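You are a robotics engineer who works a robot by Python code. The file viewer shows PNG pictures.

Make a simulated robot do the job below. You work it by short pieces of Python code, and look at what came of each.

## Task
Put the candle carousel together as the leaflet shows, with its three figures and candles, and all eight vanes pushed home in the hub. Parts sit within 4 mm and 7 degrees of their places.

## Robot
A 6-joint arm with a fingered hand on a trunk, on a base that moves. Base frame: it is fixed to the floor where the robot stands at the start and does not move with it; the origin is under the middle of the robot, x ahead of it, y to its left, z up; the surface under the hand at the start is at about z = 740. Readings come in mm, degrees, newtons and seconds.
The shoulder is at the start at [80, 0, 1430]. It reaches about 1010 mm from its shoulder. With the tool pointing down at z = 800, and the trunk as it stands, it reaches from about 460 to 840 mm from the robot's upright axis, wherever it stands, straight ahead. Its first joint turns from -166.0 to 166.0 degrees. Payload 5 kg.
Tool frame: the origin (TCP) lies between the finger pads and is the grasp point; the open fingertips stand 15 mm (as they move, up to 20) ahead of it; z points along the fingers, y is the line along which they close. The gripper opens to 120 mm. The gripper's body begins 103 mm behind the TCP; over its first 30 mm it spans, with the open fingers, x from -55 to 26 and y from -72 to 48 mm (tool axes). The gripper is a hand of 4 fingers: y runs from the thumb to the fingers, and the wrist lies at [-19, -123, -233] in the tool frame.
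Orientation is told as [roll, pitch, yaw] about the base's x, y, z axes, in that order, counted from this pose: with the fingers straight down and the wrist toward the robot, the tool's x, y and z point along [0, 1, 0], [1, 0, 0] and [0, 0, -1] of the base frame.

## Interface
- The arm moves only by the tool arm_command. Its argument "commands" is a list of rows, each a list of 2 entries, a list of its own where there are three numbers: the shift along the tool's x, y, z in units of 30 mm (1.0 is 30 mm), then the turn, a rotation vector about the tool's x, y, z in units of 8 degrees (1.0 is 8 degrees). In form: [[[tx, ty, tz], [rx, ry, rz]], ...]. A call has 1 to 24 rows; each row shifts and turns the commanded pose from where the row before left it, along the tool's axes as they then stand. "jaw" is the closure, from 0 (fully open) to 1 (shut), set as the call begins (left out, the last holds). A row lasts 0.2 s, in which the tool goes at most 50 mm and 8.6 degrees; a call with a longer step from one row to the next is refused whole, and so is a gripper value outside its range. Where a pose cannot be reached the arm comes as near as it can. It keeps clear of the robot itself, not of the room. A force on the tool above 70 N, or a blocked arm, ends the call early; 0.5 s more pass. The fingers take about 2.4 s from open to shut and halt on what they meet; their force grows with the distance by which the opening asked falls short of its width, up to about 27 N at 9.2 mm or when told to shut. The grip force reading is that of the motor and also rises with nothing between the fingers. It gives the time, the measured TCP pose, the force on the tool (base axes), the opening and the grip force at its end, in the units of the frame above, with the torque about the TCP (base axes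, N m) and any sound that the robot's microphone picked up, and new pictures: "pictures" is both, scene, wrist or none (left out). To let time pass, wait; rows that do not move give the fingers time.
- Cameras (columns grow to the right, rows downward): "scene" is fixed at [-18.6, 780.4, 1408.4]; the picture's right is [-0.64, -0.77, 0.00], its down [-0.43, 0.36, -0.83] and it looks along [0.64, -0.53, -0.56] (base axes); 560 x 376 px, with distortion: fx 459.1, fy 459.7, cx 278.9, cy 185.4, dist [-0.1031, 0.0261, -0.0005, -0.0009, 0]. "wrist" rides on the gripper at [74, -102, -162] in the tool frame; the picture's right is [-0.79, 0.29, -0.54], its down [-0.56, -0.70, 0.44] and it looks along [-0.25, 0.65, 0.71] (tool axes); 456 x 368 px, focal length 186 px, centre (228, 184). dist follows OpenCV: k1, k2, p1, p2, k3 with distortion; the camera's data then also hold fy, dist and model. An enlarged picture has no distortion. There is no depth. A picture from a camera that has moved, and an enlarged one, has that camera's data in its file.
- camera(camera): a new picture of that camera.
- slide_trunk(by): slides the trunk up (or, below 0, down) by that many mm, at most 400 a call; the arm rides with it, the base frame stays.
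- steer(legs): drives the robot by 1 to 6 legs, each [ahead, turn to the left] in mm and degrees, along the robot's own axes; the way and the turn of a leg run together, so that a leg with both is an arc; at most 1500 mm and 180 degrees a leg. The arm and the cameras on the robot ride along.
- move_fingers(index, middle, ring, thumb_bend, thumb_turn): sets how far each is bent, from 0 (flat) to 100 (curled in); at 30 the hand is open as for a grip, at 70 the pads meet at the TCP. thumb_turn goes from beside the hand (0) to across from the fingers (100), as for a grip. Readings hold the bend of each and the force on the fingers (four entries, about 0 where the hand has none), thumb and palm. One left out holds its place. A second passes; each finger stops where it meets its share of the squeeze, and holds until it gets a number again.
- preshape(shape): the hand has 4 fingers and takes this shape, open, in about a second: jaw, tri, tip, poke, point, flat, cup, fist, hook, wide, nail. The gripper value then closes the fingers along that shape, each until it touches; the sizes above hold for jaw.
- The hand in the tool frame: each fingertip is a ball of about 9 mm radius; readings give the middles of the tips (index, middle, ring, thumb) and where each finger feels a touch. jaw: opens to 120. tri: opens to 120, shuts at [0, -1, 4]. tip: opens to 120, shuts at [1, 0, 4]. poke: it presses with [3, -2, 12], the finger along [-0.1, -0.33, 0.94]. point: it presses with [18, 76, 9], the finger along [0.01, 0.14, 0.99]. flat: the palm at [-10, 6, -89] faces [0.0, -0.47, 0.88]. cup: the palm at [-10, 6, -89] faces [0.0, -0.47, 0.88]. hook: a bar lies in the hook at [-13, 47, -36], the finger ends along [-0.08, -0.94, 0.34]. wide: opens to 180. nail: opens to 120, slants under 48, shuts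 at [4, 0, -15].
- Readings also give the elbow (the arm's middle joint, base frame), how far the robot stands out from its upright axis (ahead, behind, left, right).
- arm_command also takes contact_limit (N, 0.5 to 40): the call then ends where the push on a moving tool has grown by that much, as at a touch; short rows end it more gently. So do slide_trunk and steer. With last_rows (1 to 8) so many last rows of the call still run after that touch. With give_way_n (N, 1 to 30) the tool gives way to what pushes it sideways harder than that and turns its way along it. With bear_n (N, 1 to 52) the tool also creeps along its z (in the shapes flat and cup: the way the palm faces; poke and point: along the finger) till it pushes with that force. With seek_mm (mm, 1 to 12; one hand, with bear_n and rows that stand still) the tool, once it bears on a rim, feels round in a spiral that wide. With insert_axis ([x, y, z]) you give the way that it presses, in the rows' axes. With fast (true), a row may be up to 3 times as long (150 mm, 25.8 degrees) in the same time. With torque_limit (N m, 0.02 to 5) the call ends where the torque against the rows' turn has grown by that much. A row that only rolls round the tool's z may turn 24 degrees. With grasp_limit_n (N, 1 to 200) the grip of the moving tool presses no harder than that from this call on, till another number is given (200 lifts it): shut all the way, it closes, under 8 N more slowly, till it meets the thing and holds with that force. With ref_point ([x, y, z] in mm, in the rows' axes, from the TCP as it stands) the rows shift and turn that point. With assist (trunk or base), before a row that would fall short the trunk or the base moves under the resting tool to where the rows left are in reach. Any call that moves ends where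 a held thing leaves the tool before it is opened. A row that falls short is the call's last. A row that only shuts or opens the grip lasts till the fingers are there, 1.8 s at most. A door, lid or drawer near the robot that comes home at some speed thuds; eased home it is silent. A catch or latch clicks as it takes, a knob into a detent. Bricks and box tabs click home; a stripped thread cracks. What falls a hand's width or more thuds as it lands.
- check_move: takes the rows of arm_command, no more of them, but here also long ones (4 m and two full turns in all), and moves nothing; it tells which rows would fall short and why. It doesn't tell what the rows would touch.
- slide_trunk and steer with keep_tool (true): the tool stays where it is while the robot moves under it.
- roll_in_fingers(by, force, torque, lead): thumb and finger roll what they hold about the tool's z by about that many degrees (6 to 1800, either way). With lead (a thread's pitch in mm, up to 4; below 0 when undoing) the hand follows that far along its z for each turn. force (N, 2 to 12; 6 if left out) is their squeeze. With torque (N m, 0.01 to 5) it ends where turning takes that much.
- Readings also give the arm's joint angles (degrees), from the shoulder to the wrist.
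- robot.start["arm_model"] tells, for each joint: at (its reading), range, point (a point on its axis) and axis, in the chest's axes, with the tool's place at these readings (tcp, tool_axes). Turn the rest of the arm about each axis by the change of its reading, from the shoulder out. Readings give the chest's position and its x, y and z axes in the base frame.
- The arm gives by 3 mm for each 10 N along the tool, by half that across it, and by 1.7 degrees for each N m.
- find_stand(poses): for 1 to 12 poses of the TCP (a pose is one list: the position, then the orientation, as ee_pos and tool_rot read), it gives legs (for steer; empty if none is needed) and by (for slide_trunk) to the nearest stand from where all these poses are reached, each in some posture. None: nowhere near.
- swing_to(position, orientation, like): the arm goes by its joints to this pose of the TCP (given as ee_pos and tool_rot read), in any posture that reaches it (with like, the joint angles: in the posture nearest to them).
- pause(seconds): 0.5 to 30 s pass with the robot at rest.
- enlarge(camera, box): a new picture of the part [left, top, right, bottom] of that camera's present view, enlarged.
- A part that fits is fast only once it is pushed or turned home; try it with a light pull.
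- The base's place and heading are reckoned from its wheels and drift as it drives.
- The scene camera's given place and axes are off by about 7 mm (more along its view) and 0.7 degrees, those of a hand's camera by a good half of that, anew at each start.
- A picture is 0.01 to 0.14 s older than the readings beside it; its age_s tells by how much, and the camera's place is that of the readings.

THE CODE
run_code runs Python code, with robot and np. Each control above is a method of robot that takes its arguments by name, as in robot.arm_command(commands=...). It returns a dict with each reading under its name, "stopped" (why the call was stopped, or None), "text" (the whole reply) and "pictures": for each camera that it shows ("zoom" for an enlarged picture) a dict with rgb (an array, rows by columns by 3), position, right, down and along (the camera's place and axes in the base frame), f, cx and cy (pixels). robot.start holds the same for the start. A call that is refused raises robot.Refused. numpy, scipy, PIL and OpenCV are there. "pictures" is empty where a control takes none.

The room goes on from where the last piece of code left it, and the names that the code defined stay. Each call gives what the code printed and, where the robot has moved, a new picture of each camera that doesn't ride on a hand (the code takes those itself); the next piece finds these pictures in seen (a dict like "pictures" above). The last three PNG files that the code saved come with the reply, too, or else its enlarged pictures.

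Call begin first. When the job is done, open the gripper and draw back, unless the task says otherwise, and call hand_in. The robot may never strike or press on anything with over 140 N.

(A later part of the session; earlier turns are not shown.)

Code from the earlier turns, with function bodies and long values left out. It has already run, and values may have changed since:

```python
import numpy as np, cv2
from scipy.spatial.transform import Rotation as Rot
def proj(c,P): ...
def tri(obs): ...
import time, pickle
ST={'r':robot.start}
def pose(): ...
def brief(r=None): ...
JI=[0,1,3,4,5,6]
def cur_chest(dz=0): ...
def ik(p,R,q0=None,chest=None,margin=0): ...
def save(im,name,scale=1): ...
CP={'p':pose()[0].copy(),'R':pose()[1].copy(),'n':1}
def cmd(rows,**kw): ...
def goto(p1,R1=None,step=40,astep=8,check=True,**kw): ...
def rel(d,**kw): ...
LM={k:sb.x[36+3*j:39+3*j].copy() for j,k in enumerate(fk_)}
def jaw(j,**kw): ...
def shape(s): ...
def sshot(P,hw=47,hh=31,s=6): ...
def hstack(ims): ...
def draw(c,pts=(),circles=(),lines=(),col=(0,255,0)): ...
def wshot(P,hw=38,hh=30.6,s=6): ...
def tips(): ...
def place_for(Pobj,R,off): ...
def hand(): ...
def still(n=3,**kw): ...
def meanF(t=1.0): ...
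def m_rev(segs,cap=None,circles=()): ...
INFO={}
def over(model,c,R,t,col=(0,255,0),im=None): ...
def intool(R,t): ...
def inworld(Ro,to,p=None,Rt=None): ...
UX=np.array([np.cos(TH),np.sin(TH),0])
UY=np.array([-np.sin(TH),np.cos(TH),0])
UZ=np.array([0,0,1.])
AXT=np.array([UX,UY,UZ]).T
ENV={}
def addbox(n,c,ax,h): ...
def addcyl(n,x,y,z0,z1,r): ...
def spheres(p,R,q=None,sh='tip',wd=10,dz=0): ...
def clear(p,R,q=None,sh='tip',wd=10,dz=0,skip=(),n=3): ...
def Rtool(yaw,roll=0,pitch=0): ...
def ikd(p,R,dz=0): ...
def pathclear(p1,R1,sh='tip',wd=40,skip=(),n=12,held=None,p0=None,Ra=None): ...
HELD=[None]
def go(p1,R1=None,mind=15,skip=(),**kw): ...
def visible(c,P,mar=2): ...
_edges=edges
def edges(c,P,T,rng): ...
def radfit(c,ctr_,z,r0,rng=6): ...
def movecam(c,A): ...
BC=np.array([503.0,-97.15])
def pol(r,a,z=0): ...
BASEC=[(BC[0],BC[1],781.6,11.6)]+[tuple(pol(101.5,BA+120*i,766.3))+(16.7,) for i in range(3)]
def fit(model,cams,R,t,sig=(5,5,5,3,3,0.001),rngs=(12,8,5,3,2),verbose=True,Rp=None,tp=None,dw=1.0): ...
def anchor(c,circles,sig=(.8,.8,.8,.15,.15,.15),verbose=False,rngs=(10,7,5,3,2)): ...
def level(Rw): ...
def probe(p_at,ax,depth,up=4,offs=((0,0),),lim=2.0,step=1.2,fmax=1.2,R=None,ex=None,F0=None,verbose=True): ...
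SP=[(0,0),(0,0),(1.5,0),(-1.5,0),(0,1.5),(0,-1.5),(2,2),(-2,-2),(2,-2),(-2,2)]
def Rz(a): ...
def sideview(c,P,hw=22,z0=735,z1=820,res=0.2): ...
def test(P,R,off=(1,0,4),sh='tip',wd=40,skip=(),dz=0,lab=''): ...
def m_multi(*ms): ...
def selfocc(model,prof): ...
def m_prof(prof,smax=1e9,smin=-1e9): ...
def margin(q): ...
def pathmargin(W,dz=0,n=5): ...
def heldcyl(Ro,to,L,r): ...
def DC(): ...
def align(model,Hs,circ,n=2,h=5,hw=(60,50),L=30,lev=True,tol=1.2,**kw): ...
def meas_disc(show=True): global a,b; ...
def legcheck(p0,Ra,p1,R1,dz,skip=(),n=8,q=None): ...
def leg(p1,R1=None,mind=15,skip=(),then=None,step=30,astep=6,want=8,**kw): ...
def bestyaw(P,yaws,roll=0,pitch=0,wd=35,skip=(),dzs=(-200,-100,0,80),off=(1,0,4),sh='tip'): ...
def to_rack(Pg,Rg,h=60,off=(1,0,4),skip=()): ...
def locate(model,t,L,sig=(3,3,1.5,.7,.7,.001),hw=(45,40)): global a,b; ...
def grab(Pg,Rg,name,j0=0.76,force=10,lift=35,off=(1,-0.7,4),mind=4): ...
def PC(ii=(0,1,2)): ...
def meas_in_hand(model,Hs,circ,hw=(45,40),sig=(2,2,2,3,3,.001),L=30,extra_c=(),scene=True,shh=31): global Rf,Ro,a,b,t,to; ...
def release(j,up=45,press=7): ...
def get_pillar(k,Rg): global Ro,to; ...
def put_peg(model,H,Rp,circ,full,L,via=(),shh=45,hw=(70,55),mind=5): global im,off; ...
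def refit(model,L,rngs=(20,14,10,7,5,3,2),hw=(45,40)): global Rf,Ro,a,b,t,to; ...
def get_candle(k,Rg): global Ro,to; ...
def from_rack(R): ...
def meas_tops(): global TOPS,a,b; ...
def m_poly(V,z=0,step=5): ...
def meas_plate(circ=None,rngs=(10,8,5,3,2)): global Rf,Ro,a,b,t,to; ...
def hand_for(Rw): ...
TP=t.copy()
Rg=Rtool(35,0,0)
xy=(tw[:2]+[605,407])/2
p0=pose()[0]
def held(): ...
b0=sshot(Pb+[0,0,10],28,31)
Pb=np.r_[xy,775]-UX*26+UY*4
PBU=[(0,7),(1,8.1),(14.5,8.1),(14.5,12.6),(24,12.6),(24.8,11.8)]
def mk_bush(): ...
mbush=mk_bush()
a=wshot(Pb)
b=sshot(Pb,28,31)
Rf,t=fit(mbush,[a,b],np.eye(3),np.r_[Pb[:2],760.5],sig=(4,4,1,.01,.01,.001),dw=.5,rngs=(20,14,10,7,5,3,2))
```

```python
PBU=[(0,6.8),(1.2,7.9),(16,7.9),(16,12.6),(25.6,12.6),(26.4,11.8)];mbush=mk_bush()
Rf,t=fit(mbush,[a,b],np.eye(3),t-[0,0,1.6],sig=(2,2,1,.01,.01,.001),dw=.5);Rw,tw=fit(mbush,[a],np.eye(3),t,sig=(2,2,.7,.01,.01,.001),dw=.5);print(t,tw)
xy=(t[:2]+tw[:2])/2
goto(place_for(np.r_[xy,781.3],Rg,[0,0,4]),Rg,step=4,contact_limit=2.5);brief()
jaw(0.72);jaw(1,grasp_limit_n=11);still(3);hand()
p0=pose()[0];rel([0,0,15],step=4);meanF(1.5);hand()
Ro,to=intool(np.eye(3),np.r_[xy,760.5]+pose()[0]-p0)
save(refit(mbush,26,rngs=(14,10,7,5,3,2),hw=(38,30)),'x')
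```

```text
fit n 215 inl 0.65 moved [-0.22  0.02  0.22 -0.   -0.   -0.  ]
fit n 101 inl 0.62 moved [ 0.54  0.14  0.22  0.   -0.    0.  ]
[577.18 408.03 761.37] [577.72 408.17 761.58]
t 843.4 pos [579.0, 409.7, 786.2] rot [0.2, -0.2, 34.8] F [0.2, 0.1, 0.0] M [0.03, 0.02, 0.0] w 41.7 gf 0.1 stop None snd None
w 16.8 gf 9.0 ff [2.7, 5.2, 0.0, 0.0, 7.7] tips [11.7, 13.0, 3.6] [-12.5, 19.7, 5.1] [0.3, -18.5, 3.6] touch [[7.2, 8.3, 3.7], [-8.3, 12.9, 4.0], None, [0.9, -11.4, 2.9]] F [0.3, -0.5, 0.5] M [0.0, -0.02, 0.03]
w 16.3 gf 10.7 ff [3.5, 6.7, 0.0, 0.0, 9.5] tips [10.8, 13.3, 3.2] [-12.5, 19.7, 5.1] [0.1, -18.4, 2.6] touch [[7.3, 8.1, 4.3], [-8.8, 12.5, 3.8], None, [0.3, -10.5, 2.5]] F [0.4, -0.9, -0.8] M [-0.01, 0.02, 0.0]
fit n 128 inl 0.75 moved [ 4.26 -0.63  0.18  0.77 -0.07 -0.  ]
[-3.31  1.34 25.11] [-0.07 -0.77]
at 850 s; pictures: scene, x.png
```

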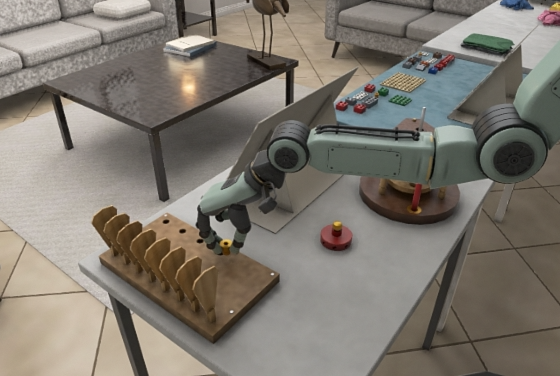

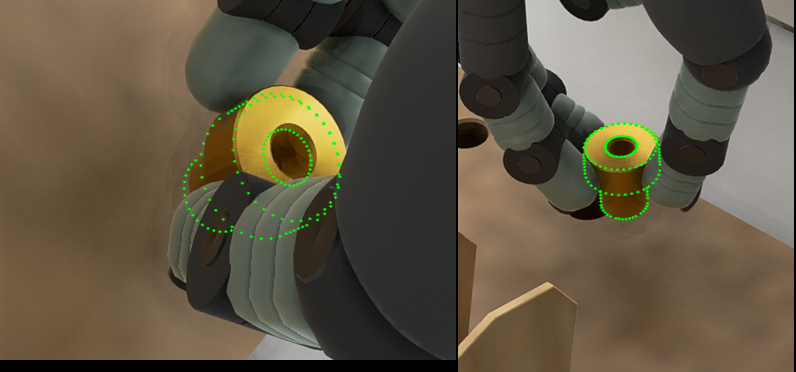

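```python
MAR=[2]
def edges(c,P,T,rng):
    e,n,ok,w_=_edges(c,P,T,rng);return e,n,ok&visible(c,P,MAR[0]),w_
HELD[0]=heldcyl(Ro,to,26,13)
leg(CP['p']+[-20,-10,100],mind=8,step=20)
Rp=Rtool(15,0,0)
leg([500,270,1030],Rp)
T=TOPS[3].copy()
leg(T+[0,0,28]-Rp@to,Rp,then=(T-[0,0,70]-Rp@to,Rp),mind=10);meanF(1);hand()
MAR[0]=-2
PLATEC=lambda: [tuple(np.r_[TP[:2],924.2])+(16.6,),tuple(np.r_[TP[:2],924.2])+(9.0,)]
mrodt=m_multi(m_rev([(-50,4,-1.5,4)]),m_prof([(-50,4),(-1.5,4),(0,2.8)],smin=-10))
def meas_rodtop(fitT=True):
    global T,aw,bs
    aw=anchor(wshot(T+[-20,20,-40],90,75,s=6),BASEC[2:3]+PLATEC());bs=sshot(T+[0,0,0],28,31)
    if fitT:
        Rr_,T=fit(mrodt,[aw,bs],np.eye(3),T,sig=(2,2,1,.3,.3,.001),dw=.5,verbose=False);print('rod top',T,'inl %.2f'%INFO['inl'],aw['shift'])
    return Rr_ if fitT else np.eye(3)
def meas_on_rod(model,fitT=True,rngs=(10,8,5,3,2),sig=(2,2,2,2,2,.001)):
    global Rf,t,Ro,to
    Rr_=meas_rodtop(fitT);A=aw['A'];Rf,t=inworld(Ro,to);Rf,t=A[0].T@Rf,A[0].T@(t-A[1])+A[2]
    Rf,t=fit(model,[aw,bs],Rf,t,sig=sig,dw=.5,verbose=False,rngs=rngs);Ro,to=intool(A[0]@Rf,A[0]@(t-A[2])+A[1])
    print('part-rodtop',t-T,'lean',Rf[:2,2]*57.3,'inl %.2f'%INFO['inl'],'off',t-CP['p'])
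    ims=[over(model,c,Rf,t,im=over(mrodt,c,Rr_,T,col=(0,200,255))) for c in(aw,bs)]
    u,v=proj(aw,t).astype(int);return hstack([ims[0][max(0,v-200):v+200,max(0,u-280):u+220],ims[1]])
save(meas_on_rod(mbush,rngs=(14,10,8,5,3,2)),'x',1.2)
```

```text
w 16.8 gf 10.6 ff [3.7, 7.6, 0.0, 0.0, 10.0] tips [10.8, 13.3, 3.2] [-11.5, 19.6, 3.8] [0.1, -18.4, 2.6] touch [[6.6, 8.7, 5.0], [-9.1, 13.4, 4.1], None, [-0.2, -10.8, 3.1]] F [-0.1, -0.1, -0.5] M [0.01, -0.02, 0.01]
rod top [ 505.2  -100.63  976.5 ] inl 0.93 [-0.6   0.32 -0.26]
part-rodtop [-0.83  2.35 30.11] lean [-2.26 -0.68] inl 0.69 off [  2.6   -2.47 -23.94]
at 857 s; pictures: scene, x.png
```

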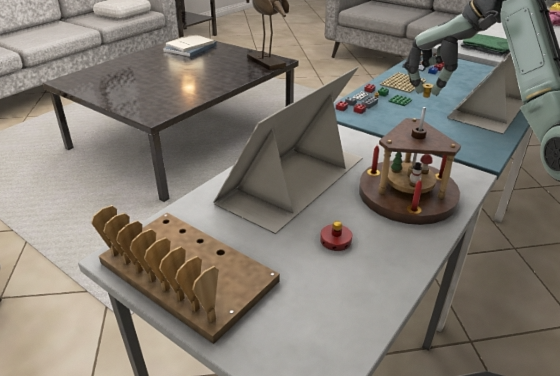

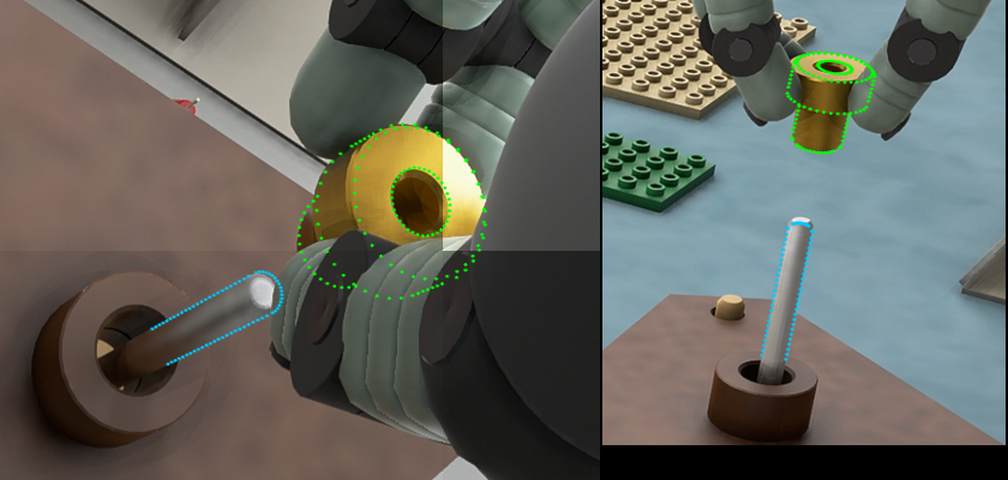

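```python
u,v=proj(aw,t).astype(int);x0_,y0_=max(0,u-280),max(0,v-200)
T,e=tri([(aw,x0_+261/1.2,y0_+291/1.2),(bs,801/1.2-502,220.5/1.2)]);print(T,e)
offs=[t-CP['p']];R1=level(Rf);offs=[R1@CP['R'].T@offs[0]]
for h in(6,4.5):
    goto(T+[0,0,h]-np.mean(offs,0),R1,step=5,astep=1.5);meanF(.6);im=meas_on_rod(mbush,fitT=False);offs.append(t-CP['p'])
off=np.mean(offs,0)
ok,d=probe(T-off,[0,0,-1],6,offs=SP[:6],lim=1.8,fmax=0.9);print(ok,d);hand()
save(hstack([im,meas_on_rod(mbush,fitT=False)]),'x',.8)
```

```text
[503.79 -99.25 978.9 ] [0.65 0.65]
part-rodtop [0.84 0.43 7.1 ] lean [-1.55  0.06] inl 0.66 off [  2.33  -2.27 -23.  ]
part-rodtop [-0.19 -0.14  5.33] lean [0.36 1.  ] inl 0.72 off [  1.72  -2.61 -22.76]
 try 0 (0, 0) stop False depth 4.8 F [-0.09 -0.23 -0.06]
True [0. 0. 0.]
w 16.1 gf 11.1 ff [3.3, 7.9, 0.0, 0.1, 9.6] tips [10.8, 13.3, 3.2] [-10.7, 18.1, 4.4] [0.9, -19.2, 4.4] touch [[6.2, 7.7, 3.9], [-9.7, 12.1, 4.2], None, [-0.1, -10.8, 3.0]] F [0.5, 0.0, -0.3] M [-0.02, 0.0, -0.03]
part-rodtop [-1.05 -0.63 -5.97] lean [-1.45  1.44] inl 0.59 off [  0.82  -2.97 -23.35]
at 865 s; pictures: scene, x.png
```

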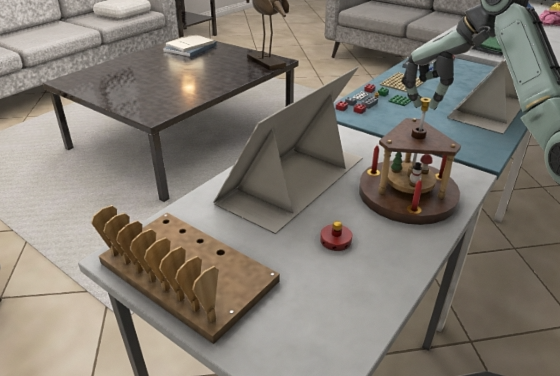

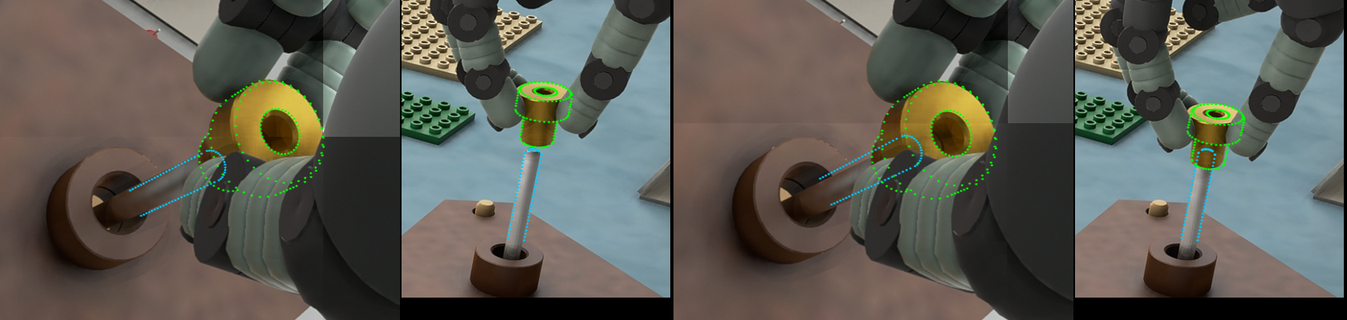

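```python
off=np.array([1.4,-2.7,-23.1]);B=np.r_[502.9,-97.4,924.2]
r=goto(B+[0,0,5]-off,step=2.5,contact_limit=2.5);print(r['stopped'] is not None,meanF(.6),pose()[0]+off-B)
ok,d=probe(B-off,[0,0,-1],5,offs=SP[:6],lim=1.8,fmax=1.0);print(ok,d);hand()
if ok:
    r=rel([0,0,-11],step=1.2,contact_limit=2);print(r['stopped'] is not None,meanF(.6),pose()[0]+off-B);hand()
b0=sshot(B+[0,0,20],28,31);a0=wshot(B+[0,0,10]);save(hstack([a0['rgb'],b0['rgb']]),'x')
```

```text
False [-0.25 -0.31 -0.37] [-1.7 -0.8  6.9]
 try 0 (0, 0) stop False depth 5.5 F [0.25 0.4  1.18]
 try 1 (0, 0) stop False depth 4.6 F [0.34 0.02 1.16]
 try 2 (1.5, 0) stop False depth 5.0 F [-0.26 -0.08  0.44]
True [1.5 0.  0. ]
w 15.6 gf 10.9 ff [2.1, 7.1, 0.1, 0.0, 9.2] tips [11.7, 12.9, 4.0] [-12.0, 18.2, 4.7] [-0.3, -18.6, 3.4] touch [[5.3, 8.0, 4.7], [-9.9, 12.3, 3.8], None, [-0.7, -11.2, 2.6]] F [0.2, -0.1, -0.3] M [0.01, 0.0, 0.01]
True [0.38 0.1  0.29] [ 1.7  0.4 -8.6]
w 15.6 gf 11.2 ff [2.0, 8.0, 0.0, 0.1, 9.2] tips [11.7, 12.9, 4.0] [-12.0, 18.2, 4.7] [-0.3, -18.6, 3.4] touch [[6.1, 6.9, 4.7], [-10.9, 11.7, 5.2], None, [-1.6, -10.9, 3.0]] F [-0.3, -0.7, 0.3] M [0.0, 0.0, -0.02]
at 887 s; pictures: scene, x.png
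```

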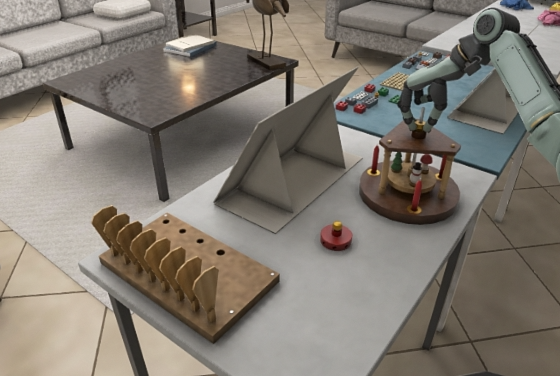

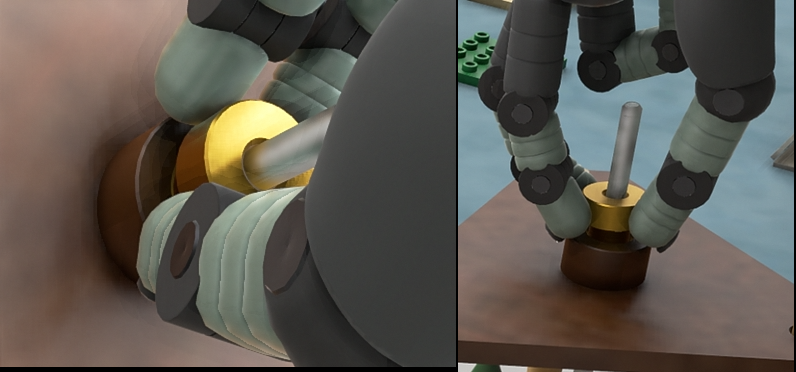

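```python
jaw(0.64);HELD[0]=None;hand()
rel([0,0,65],step=8,contact_limit=3)
aw=anchor(wshot(B+[-10,10,0],80,70,s=6),BASEC[2:3]+PLATEC()[:1]);bs=sshot(B+[0,0,20],28,31)
mb1=m_rev([(-9,12.6,-1,12.6)],circles=[(0,0,0,11.8)])
Rf,t=fit(mb1,[aw,bs],np.eye(3),B+[0,0,10.4],sig=(1,1,3,1,1,.001),dw=.5);print(t,Rf[:2,2]*57.3)
u,v=proj(aw,t).astype(int)
save(hstack([over(mb1,aw,Rf,t)[v-150:v+150,u-150:u+200],over(mb1,bs,Rf,t),sideview(bs,B,z0=900,z1=985,res=.2)]),'x')
```

```text
w 43.4 gf 0.1 ff [0.0, 0.2, 0.0, 0.1, 0.0] tips [11.2, 30.1, 3.8] [-12.1, 30.7, 3.3] [0.1, -30.8, 3.9] touch None F [0.4, 0.1, 0.8] M [0.01, -0.03, 0.03]
fit n 61 inl 0.59 moved [ 0.77  0.83  0.92 -0.49 -0.41 -0.  ]
[503.67 -96.57 935.52] [-0.41  0.49]
at 892 s; pictures: scene, x.png
```

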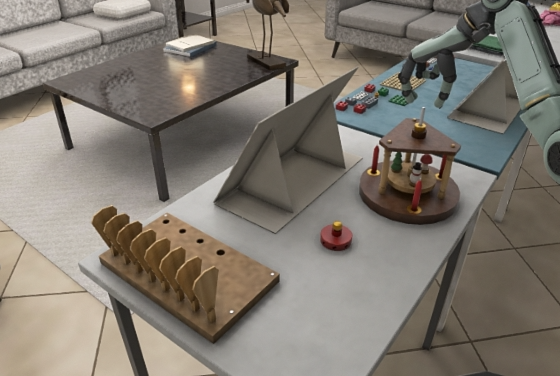

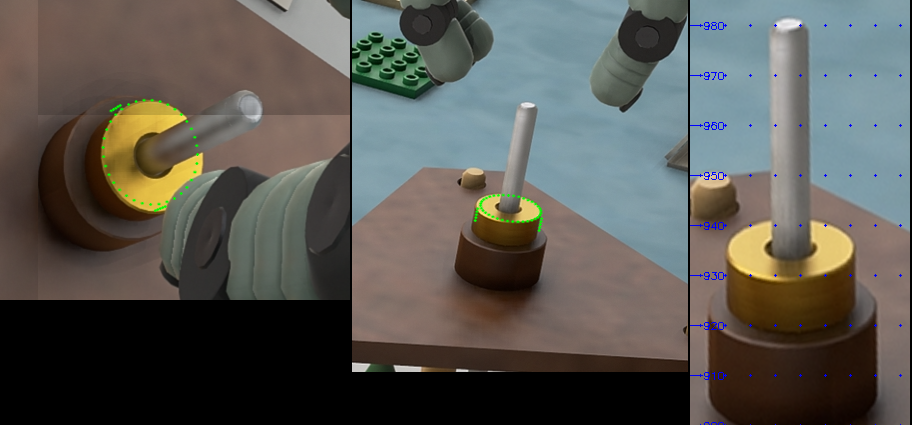

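```python
hb=LM['ball']
print('hub top',radfit(c2b,hb,761.5,33,6),radfit(cs2b,hb,761.5,33,6))
def unroll(c,C,r,a0,a1,z0,z1,res=0.1):
    A=np.radians(np.arange(a0,a1,np.degrees(res/r)));Z=np.arange(z1,z0,-res);AA,ZZ=np.meshgrid(A,Z)
    Q=np.stack([C[0]+r*np.cos(AA),C[1]+r*np.sin(AA),ZZ],-1);uv=proj(c,Q.reshape(-1,3)).reshape(AA.shape+(2,)).astype(np.float32)
    im=cv2.remap(c['rgb'],uv[...,0],uv[...,1],cv2.INTER_CUBIC);im=np.clip(im*1.5,0,255).astype(np.uint8)
    for a_ in np.arange(np.ceil(a0/15)*15,a1,15):
        x=int(np.radians(a_-a0)*r/res);cv2.line(im,(x,0),(x,8),(0,255,0),1);cv2.putText(im,'%d'%a_,(x+2,18),0,.4,(0,255,0),1)
    for z in np.arange(np.ceil(z0/5)*5,z1,5):
        y=int((z1-z)/res);cv2.line(im,(0,y),(8,y),(0,255,0),1);cv2.putText(im,'%d'%z,(9,y+4),0,.4,(0,255,0),1)
    return im
save(hstack([unroll(cs2b,hb,34,55,200,736,766),sideview(cs2b,hb,hw=40,z0=720,z1=805,res=.25)]),'x')
def Rins(az,tw):
    "tool z toward the hub from azimuth az; tw=0: thumb on top; tw turns about the tool's z"
    z=-np.array([np.cos(np.radians(az)),np.sin(np.radians(az)),0]);y=np.array([0,0,-1.]);return np.array([np.cross(y,z),y,z]).T@Rz(tw)
addcyl('hub',BC[0],BC[1],960,985,35);addcyl('hubk',BC[0],BC[1],960,1015,11)
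for tw in(30,-30,150,210):
  for az in(75,90,105,120,135):
    R=Rins(az,tw);p=np.r_[BC,972]-R[:,2]*140;bb=[]
    for dz in(-250,-150,-50,50):
        w_=p+R@[-19,-123,-233];j1=-np.degrees(np.arctan2(w_[1],w_[0]))
        for q0 in([j1,10,0,100,-60,-90,100],[j1,10,0,100,-60,-90,-100],[j1,10,0,100,90,90,0],[j1,10,0,100,90,90,150],[j1,10,0,100,90,90,-150]):
            q,e=ik(p,R,q0,cur_chest(dz))
            if e<1: bb.append((round(margin(q)),dz,q[JI].round().tolist(),clear(p,R,q,'tri',3,dz,n=1)))
    print(tw,az,max(bb) if bb else None)
print(ST['r']['chest position'])
```

```text
hub top [493.41 175.09  34.12] [492.07 177.67  33.8 ]
30 75 (7, 50, [-30.0, 26.0, 61.0, 125.0, 108.0, 142.0], [(47, 'strut1')])
30 90 (10, 50, [-36.0, 12.0, 81.0, 122.0, 105.0, 131.0], [(52, 'plate')])
30 105 (15, 50, [-41.0, -0.0, 97.0, 121.0, 98.0, 124.0], [(52, 'plate')])
30 120 (8, -150, [-46.0, -5.0, 137.0, 117.0, 107.0, 87.0], [(52, 'plate')])
30 135 (-12, -50, [-46.0, -27.0, 135.0, 126.0, 84.0, 100.0], [(52, 'plate')])
-30 75 None
-30 90 None
-30 105 None
-30 120 None
-30 135 (5, 50, [-46.0, -10.0, 103.0, 122.0, 110.0, 63.0], [(52, 'plate')])
150 75 (10, -250, [-32.0, 22.0, 82.0, 52.0, 105.0, -152.0], [(3, 'strut1')])
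150 90 (20, -250, [-39.0, 10.0, 99.0, 55.0, 95.0, -151.0], [(2, 'table')])
150 105 (12, -250, [-44.0, -3.0, 114.0, 58.0, 86.0, -148.0], [(34, 'table')])
150 120 (7, 50, [-48.0, -8.0, 66.0, 61.0, 104.0, -96.0], [(57, 'plate')])
150 135 (-5, 50, [-47.0, -20.0, 75.0, 54.0, 94.0, -87.0], [(57, 'plate')])
210 75 None
210 90 None
210 105 (0, -250, [-36.0, 12.0, 93.0, 44.0, 115.0, -92.0], [(-5, 'table')])
210 120 (9, -250, [-42.0, -1.0, 108.0, 49.0, 106.0, -87.0], [(16, 'table')])
210 135 (1, -250, [-46.0, -14.0, 121.0, 53.0, 99.0, -80.0], [(53, 'table')])
[0.5, 1.7, 1448.0]
at 892 s; pictures: x.png
```

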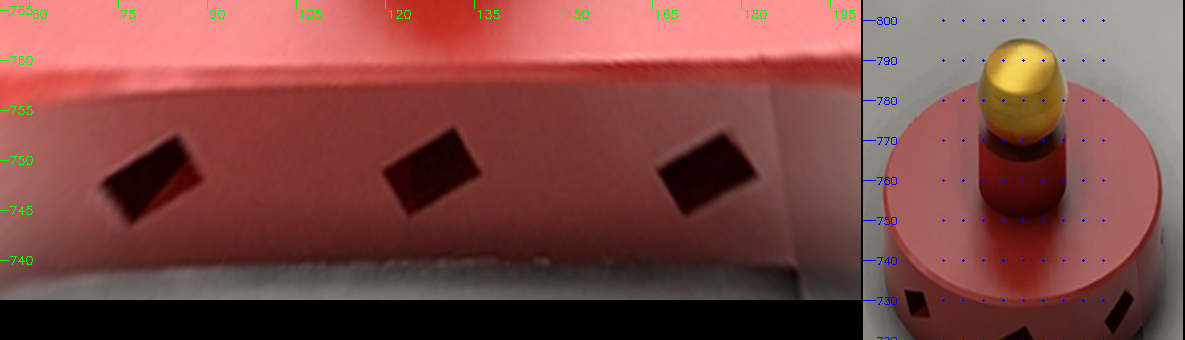

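```python
VC4={8:[(441,255),(467,241),(530,261),(582,294),(600,334)],7:[(383,311),(409,295),(480,315),(537,347),(556,391)],6:[(315,376),(345,359),(422,378),(487,411),(508,457)],5:[(235,451),(267,433),(352,452),(426,484),(449,532)],4:[(140,539),(174,522),(271,540),(356,572),(383,622)],3:[(25,650),(59,630),(170,646),(267,678),(301,729)]}
VCS={1:[(639,701),(655,650),(706,596),(767,563),(796,585)],2:[(539,638),(555,588),(607,535),(668,506),(696,526)],3:[(445,579),(462,529),(515,478),(574,450),(603,470)],4:[(356,521),(373,471),(426,423),(485,397),(513,417)],5:[(271,465),(288,417),(341,370),(399,347),(428,368)],6:[(190,413),(206,367),(259,320),(317,299),(346,320)],7:[(112,363),(128,317),(181,271),(239,254),(269,274)],8:[(39,316),(54,270),(106,224),(164,210),(195,232)]}
O=LM['dotNR']*[1,1,0]
for k in range(3,9):
    P=np.array([(tri([(c4b,*u),(cs1b,*v)])[0]-O)@AXT for u,v in zip(VC4[k],VCS[k])]);print(k,'x %.1f ymid %.1f'%(P[:,0].mean(),(P[0,1]+P[4,1]+P[1,1]+P[3,1])/4),'y',P[:,1]-P[:,1].mean(),'z',P[:,2])
def planeview(c,O_,ex,ey,x0,x1,y0,y1,res=.2,grid=5):
    X,Y=np.meshgrid(np.arange(x0,x1,res),np.arange(y1,y0,-res));Q=O_+X[...,None]*ex+Y[...,None]*ey
    uv=proj(c,Q.reshape(-1,3)).reshape(X.shape+(2,)).astype(np.float32);im=cv2.remap(c['rgb'],uv[...,0],uv[...,1],cv2.INTER_CUBIC)
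    for y in np.arange(np.ceil(y0/grid)*grid,y1,grid):
        j=int((y1-y)/res)
        if y%(2*grid)==0: cv2.putText(im,'%d'%y,(2,j+4),0,.35,(0,0,255),1)
        for x in np.arange(np.ceil(x0/grid)*grid,x1,grid): cv2.circle(im,(int((x-x0)/res),j),1,(0,0,255) if x else (255,0,0),-1)
    return im
P1v=O+UX*14+UY*156.5
save(hstack([planeview(cs1b,P1v,-UY,UZ,-40,40,750,895),planeview(c3b,P1v,-UY,UZ,-40,40,750,895)]),'x')
```

```text
3 x 100.2 ymid 154.7 y [ 30.02  21.73   0.02 -21.22 -30.55] z [859.86 873.43 876.73 873.38 859.08]
4 x 140.3 ymid 154.3 y [ 30.32  21.55  -0.11 -21.35 -30.4 ] z [859.82 873.46 876.59 873.26 858.73]
5 x 179.8 ymid 154.2 y [ 29.99  21.34  -0.23 -21.02 -30.09] z [859.65 873.38 877.18 873.7  858.65]
6 x 219.9 ymid 154.0 y [ 30.    21.5   -0.3  -20.94 -30.27] z [859.11 872.6  876.99 873.54 857.91]
7 x 259.3 ymid 154.1 y [ 29.8   21.53  -0.54 -20.6  -30.19] z [858.81 873.27 877.61 873.91 858.53]
8 x 299.2 ymid 153.9 y [ 29.88  21.32  -0.42 -20.54 -30.24] z [858.71 872.87 878.04 873.46 857.56]
at 892 s; pictures: x.png
```

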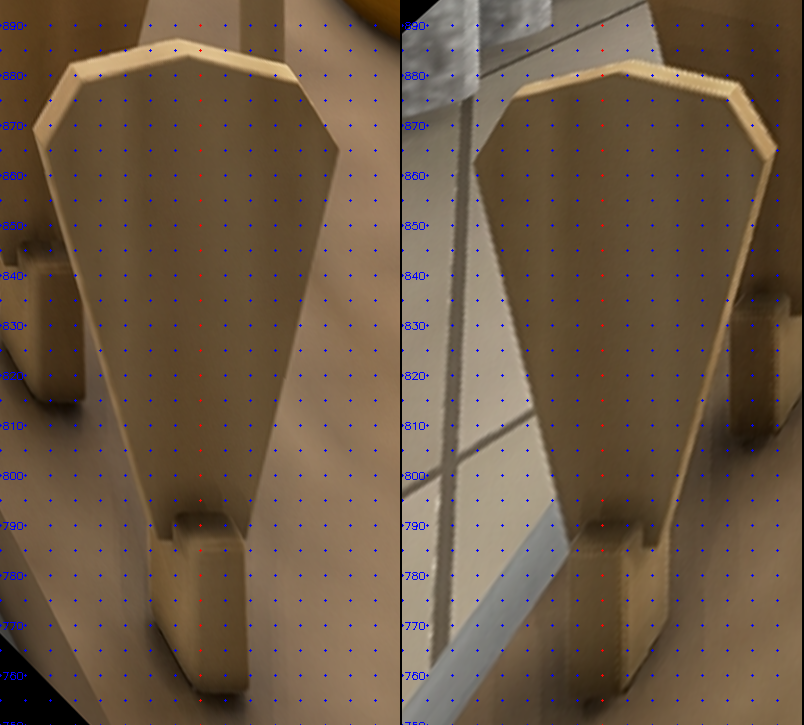

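```python
VP=[O+UX*(20.6+39.8*k)+UY*154.2+UZ*877 for k in range(8)]
def bestik(p,R,sh='tri',wd=3,dzs=(-250,-170,-90,0,90),skip=(),seeds=None):
    bb=[]
    w_=p+R@[-19,-123,-233];j1=-np.degrees(np.arctan2(w_[1],w_[0]))
    for dz in dzs:
        for q0 in seeds or ([j1,10,0,100,-60,-90,100],[j1,10,0,100,-60,-90,-100],[j1,10,0,100,90,90,100],[j1,10,0,100,90,90,-130]):
            q0=list(q0);q0[0]=j1
            q,e=ik(p,R,q0,cur_chest(dz))
            if e<1:
                c=clear(p,R,q,sh,wd,dz,skip,n=1)[0];bb.append((min(round(margin(q)),25)+min(c[0],40)/2,round(margin(q)),dz,q[JI].round().astype(int).tolist(),c))
    return max(bb)[1:] if bb else None
t0=time.time()
for psi in(-40,-20,0,20,40):
    Rg=Rtool(13.4,psi);D=Rtool(13.4,0).T@Rg
    print('psi',psi,'pick',[bestik(VP[k]-[0,0,11],Rg,skip=['vanes'],dzs=(-350,-250,-150,0),seeds=[[0,30,0,70,0,-70,0]]) for k in(0,7)])
    for tw in(-30,150):
        for az in(75,95,115,135):
            R=Rins(az,tw)@D;p=np.r_[BC,972]-Rins(az,tw)[:,2]*140;o=bestik(p,R,dzs=(-170,-50,80))
            if o and o[0]>=8: print('    ',tw,az,o)
print(time.time()-t0)
```

```text
psi -40 pick [(15, -150, [-69, 46, 52, -53, -100, 33], (86, 'rack')), None]
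psi -20 pick [(29, 0, [-65, 35, 54, -41, -80, 49], (88, 'rack')), None]
     150 115 (10, -170, [-41, -5, 95, 48, 98, -137], (39, 'table'))
psi 0 pick [(39, 0, [-60, 24, 74, -27, -72, 49], (92, 'rack')), None]
     150 95 (16, -170, [-40, 4, 92, 57, 99, -139], (56, 'table'))
psi 20 pick [(33, -150, [-53, 21, 101, -10, -82, 44], (88, 'rack')), (21, -350, [-39, 69, 42, -1, -70, 32], (88, 'board'))]
     150 75 (15, -170, [-37, 12, 89, 64, 100, -137], (53, 'strut1'))
     150 95 (11, -50, [-44, -4, 88, 68, 96, -116], (56, 'plate'))
psi 40 pick [(34, -250, [-47, 20, 113, 6, -81, 49], (50, 'table')), (29, -350, [-34, 60, 54, 17, -64, 34], (35, 'board'))]
     150 75 (18, -170, [-39, 3, 106, 74, 88, -133], (56, 'p0'))
16.28621530532837
at 892 s; pictures: none, as the robot has not moved
```

```python
MAR[0]=1
T=tri([(aw,proj(aw,t).astype(int)[0]-150+251,proj(aw,t).astype(int)[1]-150+106),(bs,527-352,104.5)]);print('rod top',T);T=T[0]
del ENV['hub'],ENV['hubk']
Rh=Rtool(12,0,0);Ph=np.array([493.3,175.6,753.])
leg([500,60,1040],Rh);jaw(0.25)
leg(place_for(Ph+[0,0,70],Rh,[0,.5,4]),Rh,then=(place_for(Ph,Rh,[0,.5,4]),Rh));hand()
PHUB=[(0,33.8),(.8,34.6),(18.2,34.6),(19,33.8),(19,10.7),(33,10.7),(36,8.5),(38,9.5),(42,11),(47,9.8),(50.5,6.8)]
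def m_slots(az0=0,zc=9.3,r=34.6,w_=8.4,h=5.2,ks=range(8)):
    def f(c,R,t):
        o=R.T@(c['position']-t);P=[np.zeros((0,3))];T=[np.zeros((0,3))]
        for k in ks:
            a_=np.radians(az0+45*k);n=np.array([np.cos(a_),np.sin(a_),0]);e=np.array([-n[1],n[0],0]);v=o-n*r-[0,0,zc]
            if v@n/np.linalg.norm(v)<0.35: continue
            u=e*np.cos(np.radians(30))+UZ*.5;vv=-e*.5+UZ*np.cos(np.radians(30))
            V=[n*(r-.3)+UZ*zc+u*sx*w_/2+vv*sy*h/2 for sx,sy in((-1,-1),(1,-1),(1,1),(-1,1))]
            p_,t_=m_poly(V,step=1.2)(c,R,t);P.append(p_);T.append(t_)
        return np.vstack(P),np.vstack(T)
    return f
mhub=m_multi(m_prof(PHUB),selfocc(m_rev([],circles=[(0,0,19,34.0)]),[(19,10.7),(50,10.7)]),m_slots())
a=wshot(Ph,45,40);b=sshot(Ph+[0,0,15],28,31)
Rf,t=fit(mhub,[a,b],Rz(82),np.r_[Ph[:2],740],sig=(2,2,1,.01,.01,4),dw=.5);print(t,Rot.from_matrix(Rf).as_euler('xyz',degrees=True))
save(hstack([over(mhub,a,Rf,t),over(mhub,b,Rf,t)]),'x',1.2)
```

```text
rod top (array([505.27, -97.58, 979.28]), array([0.72, 0.72]))
w 89.5 gf 0.1 ff [0.0, 0.0, 0.0, 0.0, 0.1] tips [11.0, 54.2, 6.2] [-12.4, 53.8, 3.2] [-0.2, -55.2, 3.8] touch None F [-0.6, -0.3, 0.0] M [-0.02, -0.01, -0.03]
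fit n 305 inl 0.72 moved [-0.08 -0.89 -0.42 -0.    0.    1.69]
[494.17 175.39 739.58] [-0.    0.   83.69]
at 897 s; pictures: scene, x.png
```

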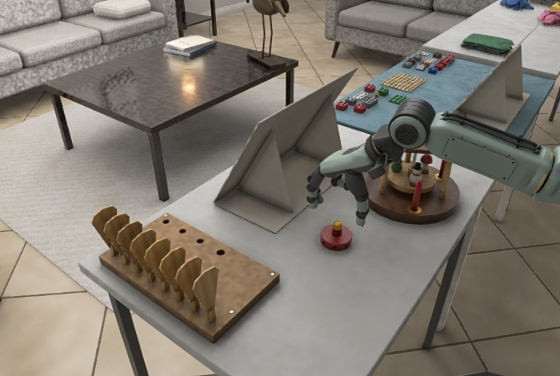

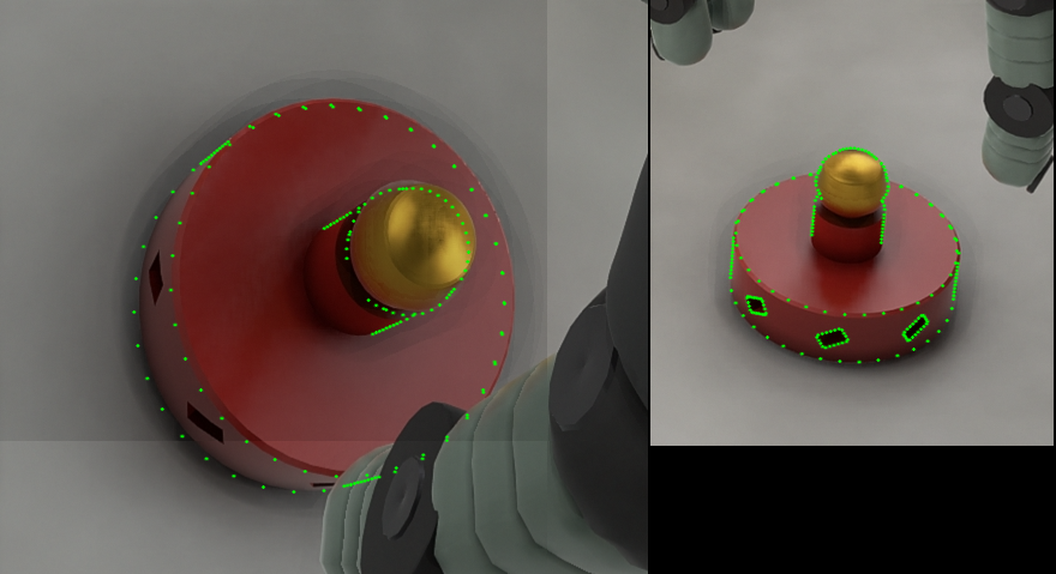

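```python
xy=np.array([494.3,175.4]);jaw(0.29)
goto(place_for(np.r_[xy,754],Rh,[0,.3,4]),Rh,step=5,contact_limit=2.5);brief()
jaw(0.36);jaw(1,grasp_limit_n=13);still(3);hand()
p0=pose()[0];rel([0,0,25],step=4);print(meanF(1));hand()
Ro,to=intool(Rz(83.7),np.r_[xy,740]+pose()[0]-p0)
Rf,t=inworld(Ro,to);a=wshot(t+[0,0,20],50,45);b=sshot(t+[0,0,20],28,31)
Rf,t=fit(mhub,[a,b],Rf,t,sig=(2,2,2,2,2,4),dw=.5);Ro,to=intool(Rf,t);print(t,Rot.from_matrix(Rf).as_euler('xyz',degrees=True),to)
save(hstack([over(mhub,a,Rf,t),over(mhub,b,Rf,t)]),'x',1)
```

```text
t 901.0 pos [494.7, 173.6, 757.2] rot [-0.1, 0.1, 12.0] F [0.0, -0.5, -0.1] M [0.02, 0.0, 0.01] w 84.7 gf 0.1 stop None snd None
w 62.3 gf 13.2 ff [7.3, 5.9, 0.0, 0.0, 12.5] tips [11.8, 39.6, 4.4] [-12.3, 39.2, 3.9] [0.5, -41.8, 3.0] touch [[8.8, 34.1, 5.5], [-10.5, 33.3, 2.4], None, [0.5, -34.7, 3.0]] F [0.3, 0.6, -0.5] M [0.03, 0.0, -0.04]
[ 0.22  0.02 -0.75]
w 61.7 gf 12.5 ff [6.6, 5.9, 0.0, 0.1, 12.1] tips [10.8, 39.9, 4.9] [-12.3, 39.2, 3.9] [0.5, -41.8, 3.0] touch [[10.1, 33.5, 6.0], [-9.5, 33.2, 1.9], None, [0.9, -35.3, 4.1]] F [0.2, 0.1, -0.1] M [-0.02, -0.03, 0.02]
fit n 304 inl 0.75 moved [-0.86  2.01  1.85 -2.87  9.14 -0.3 ]
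[493.01 177.47 767.25] [-2.92  9.13 83.17] [ 1.65 -1.94 15.85]
at 907 s; pictures: scene, x.png
```

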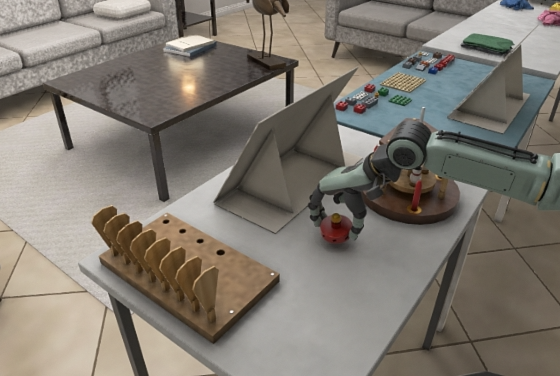

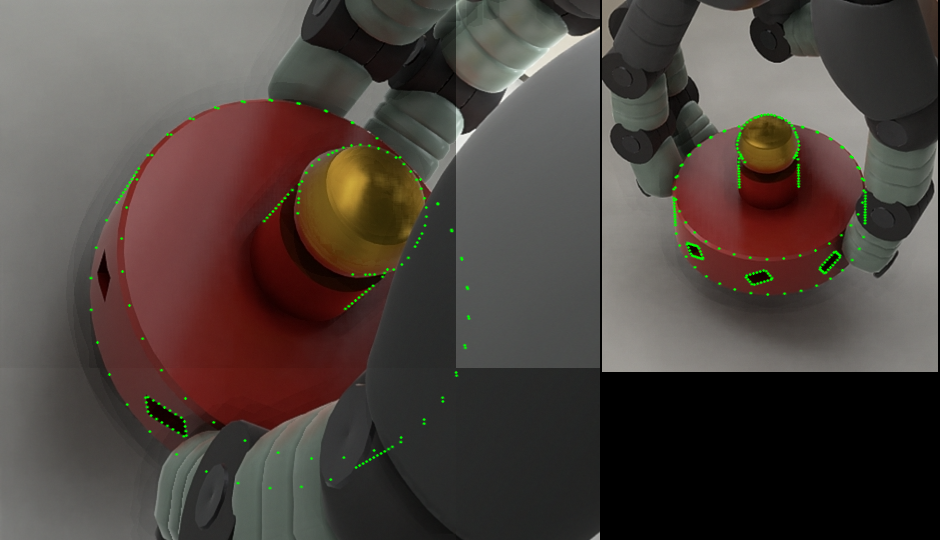

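```python
def meas_hub_hand(rngs=(10,8,5,3,2)):
    global Rf,t,Ro,to,a,b
    Rf,t=inworld(Ro,to);a=wshot(t+[0,0,20],50,45);b=sshot(t+[0,0,20],28,31)
    Rf,t=fit(mhub,[a,b],Rf,t,sig=(2,2,2,3,3,4),dw=.5,verbose=False,rngs=rngs);Ro,to=intool(Rf,t);print(t,'lean',Rf[:2,2]*57.3,'az',Rot.from_matrix(Rf).as_euler('xyz',degrees=True)[2],'inl %.2f'%INFO['inl'],to)
    return hstack([over(mhub,a,Rf,t),over(mhub,b,Rf,t)])
meanF(2);meas_hub_hand();hand()
goto(CP['p']+[0,0,5],level(Rf),astep=2);meanF(2);im=meas_hub_hand();hand()
save(im,'x',.7)
```

```text
[492.79 177.41 767.44] lean [-1.78 10.  ] az 83.01432355330057 inl 0.74 [ 1.64 -2.17 15.56]
w 61.7 gf 13.3 ff [6.6, 6.0, 0.0, 0.0, 12.1] tips [10.8, 39.9, 4.9] [-12.3, 39.2, 3.9] [0.5, -41.8, 3.0] touch [[10.2, 34.2, 5.6], [-9.7, 33.1, 1.8], None, [0.9, -34.8, 4.9]] F [0.2, 0.4, -0.8] M [0.02, 0.02, -0.01]
[492.98 178.18 770.97] lean [0.33 0.19] az 82.91558555683494 inl 0.73 [ 0.97 -0.09 16.05]
w 61.7 gf 12.5 ff [6.6, 6.1, 0.1, 0.0, 12.1] tips [10.8, 39.9, 4.9] [-12.3, 39.2, 3.9] [0.5, -41.8, 3.0] touch [[9.3, 33.6, 6.0], [-8.7, 33.2, 1.5], None, [0.8, -34.7, 4.8]] F [-0.2, -0.1, -0.3] M [0.0, 0.03, 0.05]
at 912 s; pictures: scene, x.png
```

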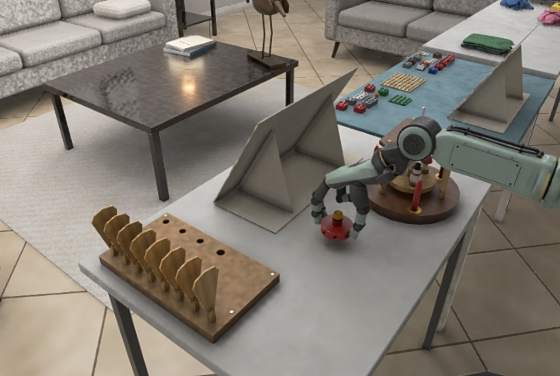

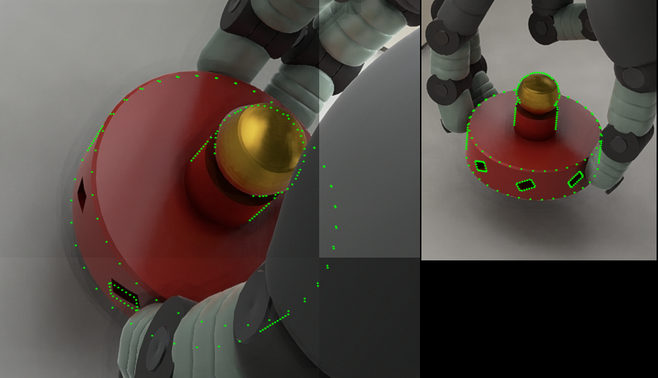

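```python
HELD[0]=np.array([np.r_[to+Ro@[r_*np.cos(a_),r_*np.sin(a_),9],10] for r_ in(0,25) for a_ in np.radians(np.arange(0,360,30))])
Rp=CP['R'].copy()
leg([490,170,1030],Rp,step=25)
leg(T+[25,-15,50]-Rp@to,Rp,step=25,then=(T-[0,0,25]-Rp@to,Rp),mind=10);meanF(1)
im=meas_on_rod(mhub,fitT=False,sig=(2,2,2,2,2,3),rngs=(14,10,8,5,3,2));hand()
u,v=proj(aw,T).astype(int);print(u,v)
save(hstack([draw(aw,[T])[v-100:v+100,u-150:u+100],im]),'x',1.1)
```

```text
trunk 35 chest 1481.7
part-rodtop [ 23.12 -16.73  50.59] lean [0.19 1.33] inl 0.59 off [ -1.25   1.88 -15.93]
w 60.6 gf 12.8 ff [7.1, 6.8, 0.1, 0.0, 12.4] tips [12.1, 39.2, 4.3] [-11.9, 39.4, 4.8] [-0.7, -42.2, 3.2] touch [[9.5, 34.0, 5.6], [-9.8, 33.6, 2.6], None, [0.2, -34.8, 4.3]] F [-0.8, 0.1, -0.6] M [-0.02, -0.02, 0.02]
708 378
at 920 s; pictures: scene, x.png
```

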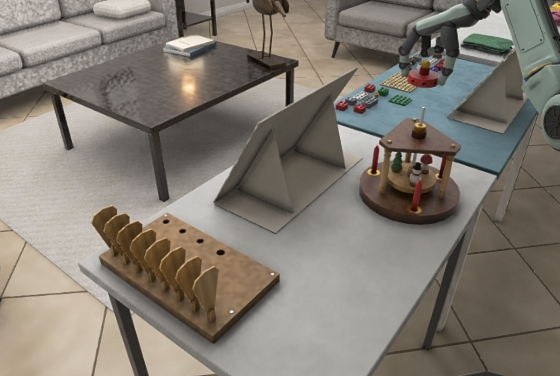

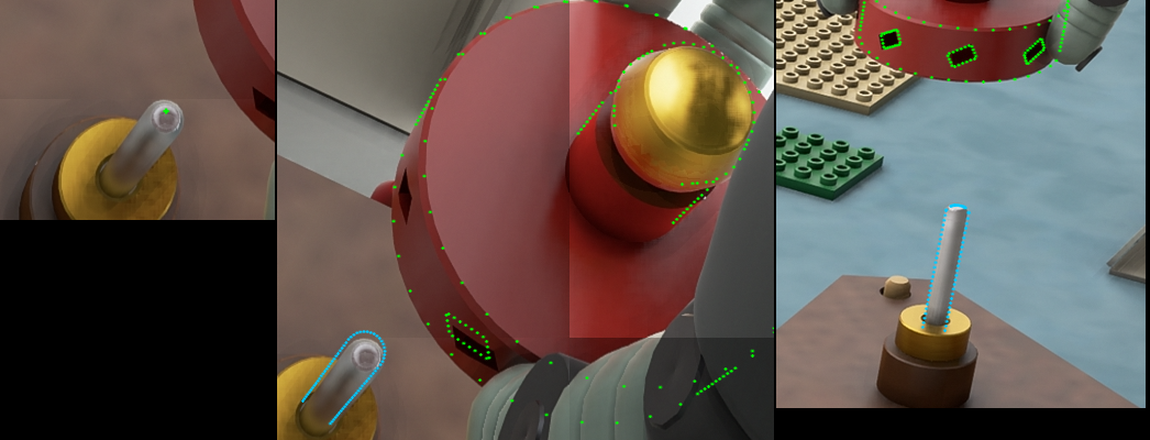

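```python
T=np.array([504.6,-97.3,979.0])
R1=level(Rf);offs=[R1@CP['R'].T@(t-CP['p'])]
goto(T+[0,0,25]-offs[0],R1,step=10)
for h in(6,4.5):
    goto(T+[0,0,h]-np.mean(offs,0),R1,step=5,astep=1.5);meanF(.6);im=meas_on_rod(mhub,fitT=False,sig=(2,2,2,2,2,3));offs.append(t-CP['p'])
off=np.mean(offs,0)
ok,d=probe(T-off,[0,0,-1],6,offs=SP[:8],lim=1.8,fmax=0.9);print(ok,d);hand()
save(meas_on_rod(mhub,fitT=False,sig=(2,2,2,2,2,3)),'x',.9)
```

```text
part-rodtop [3.36 0.96 5.3 ] lean [-0.69  0.56] inl 0.69 off [  1.81   3.3  -16.39]
part-rodtop [0.24 0.43 4.25] lean [0.56 0.15] inl 0.66 off [  0.36   3.41 -16.28]
 try 0 (0, 0) stop False depth 4.7 F [ 0.07 -0.07 -0.34]
True [0. 0. 0.]
w 60.6 gf 12.8 ff [6.9, 7.8, 0.1, 0.0, 12.2] tips [11.9, 38.8, 4.1] [-10.5, 38.6, 4.0] [1.0, -42.2, 4.2] touch [[9.2, 33.3, 5.4], [-10.0, 33.3, 3.2], None, [1.2, -35.1, 4.4]] F [0.0, 0.3, -0.7] M [0.0, -0.01, -0.01]
part-rodtop [ 0.03  1.08 -6.21] lean [-1.05  0.62] inl 0.71 off [  0.31   4.11 -16.6 ]
at 929 s; pictures: scene, x.png
```

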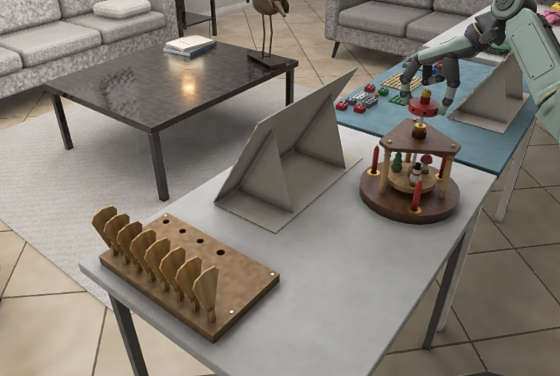

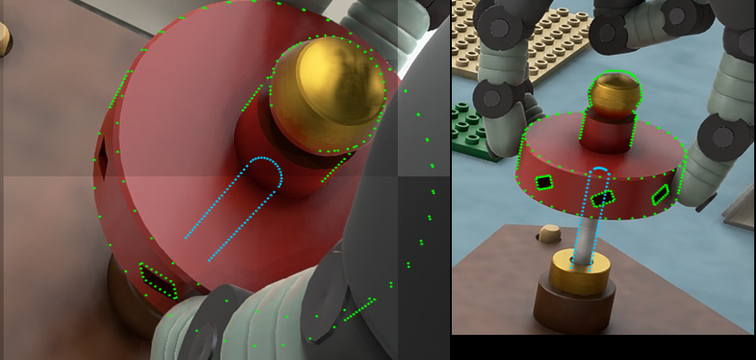

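```python
r=rel([0,-0.5,-38],step=1.6,contact_limit=3);print(r['stopped'] is not None,meanF(1),pose()[0]+off-T);hand()
still(4,bear_n=7);print(pose()[0]+off-T,ST['r']['force']);still(2,bear_n=1)
save(meas_on_rod(mhub,fitT=False,sig=(2,2,2,2,2,3)),'x',.9)
```

```text
True [-0.22  0.    0.76] [  1.43   0.88 -23.59]
w 60.8 gf 13.2 ff [7.3, 7.7, 0.0, 0.0, 12.7] tips [11.9, 38.8, 4.1] [-10.5, 38.6, 4.0] [0.9, -42.1, 4.0] touch [[9.9, 33.6, 5.2], [-9.4, 32.7, 3.3], None, [0.1, -35.2, 4.5]] F [-0.1, -0.1, 0.6] M [-0.02, 0.01, 0.02]
[  2.73   2.08 -22.39] [-0.4, -0.4, 7.6]
part-rodtop [  1.69   1.99 -22.32] lean [-0.96  1.56] inl 0.66 off [ -0.81   3.99 -15.22]
at 935 s; pictures: scene, x.png
```

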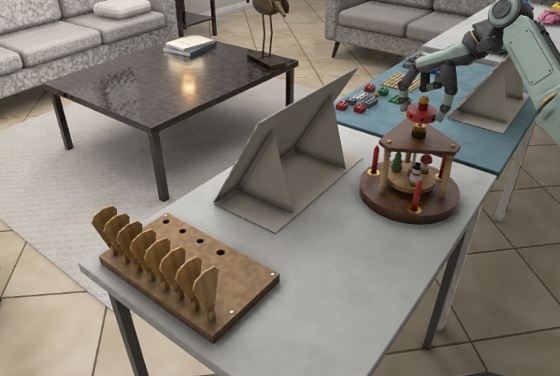

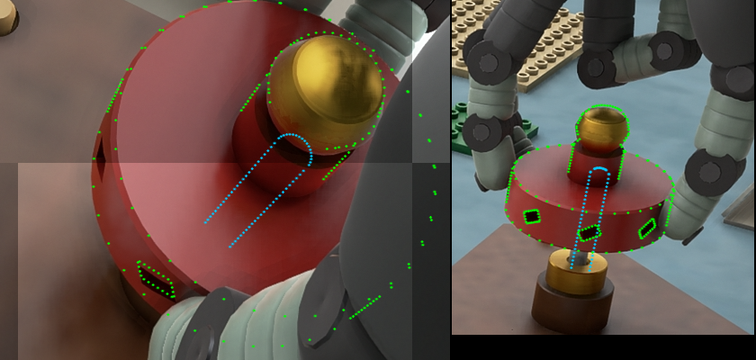

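```python
rel([-2,-1.8,0.3],step=1)
jaw(0.3);HELD[0]=None;rel([0,0,70],step=8,contact_limit=3)
HUB={'R':Rz(83),'t':np.array([503.8,-97.2,956.3])}
def hub_az(R=None): R=HUB['R'] if R is None else R;return np.degrees(np.arctan2(R[1,0],R[0,0]))
a=anchor(wshot(HUB['t']+[-20,20,-20],90,75,s=6),BASEC[2:3]);b=sshot(HUB['t']+[0,0,15],28,31)
HUB['R'],HUB['t']=fit(mhub,[a,b],HUB['R'],HUB['t'],sig=(2,2,2,1,1,4),dw=.5);print(HUB['t'],HUB['R'][:2,2]*57.3,hub_az())
u,v=proj(a,HUB['t']).astype(int)
save(hstack([over(mhub,a,HUB['R'],HUB['t'])[v-220:v+200,u-200:u+250],over(mhub,b,HUB['R'],HUB['t'])]),'x')
addcyl('hub',BC[0],BC[1],955,977,36);addcyl('hubk',BC[0],BC[1],955,1008,12)
```

```text
fit n 286 inl 0.73 moved [ 0.81 -0.44  0.53  0.09  0.4  -0.53]
[504.34 -96.45 956.83] [0.14 0.38] 82.47388607482294
at 941 s; pictures: scene, x.png
```

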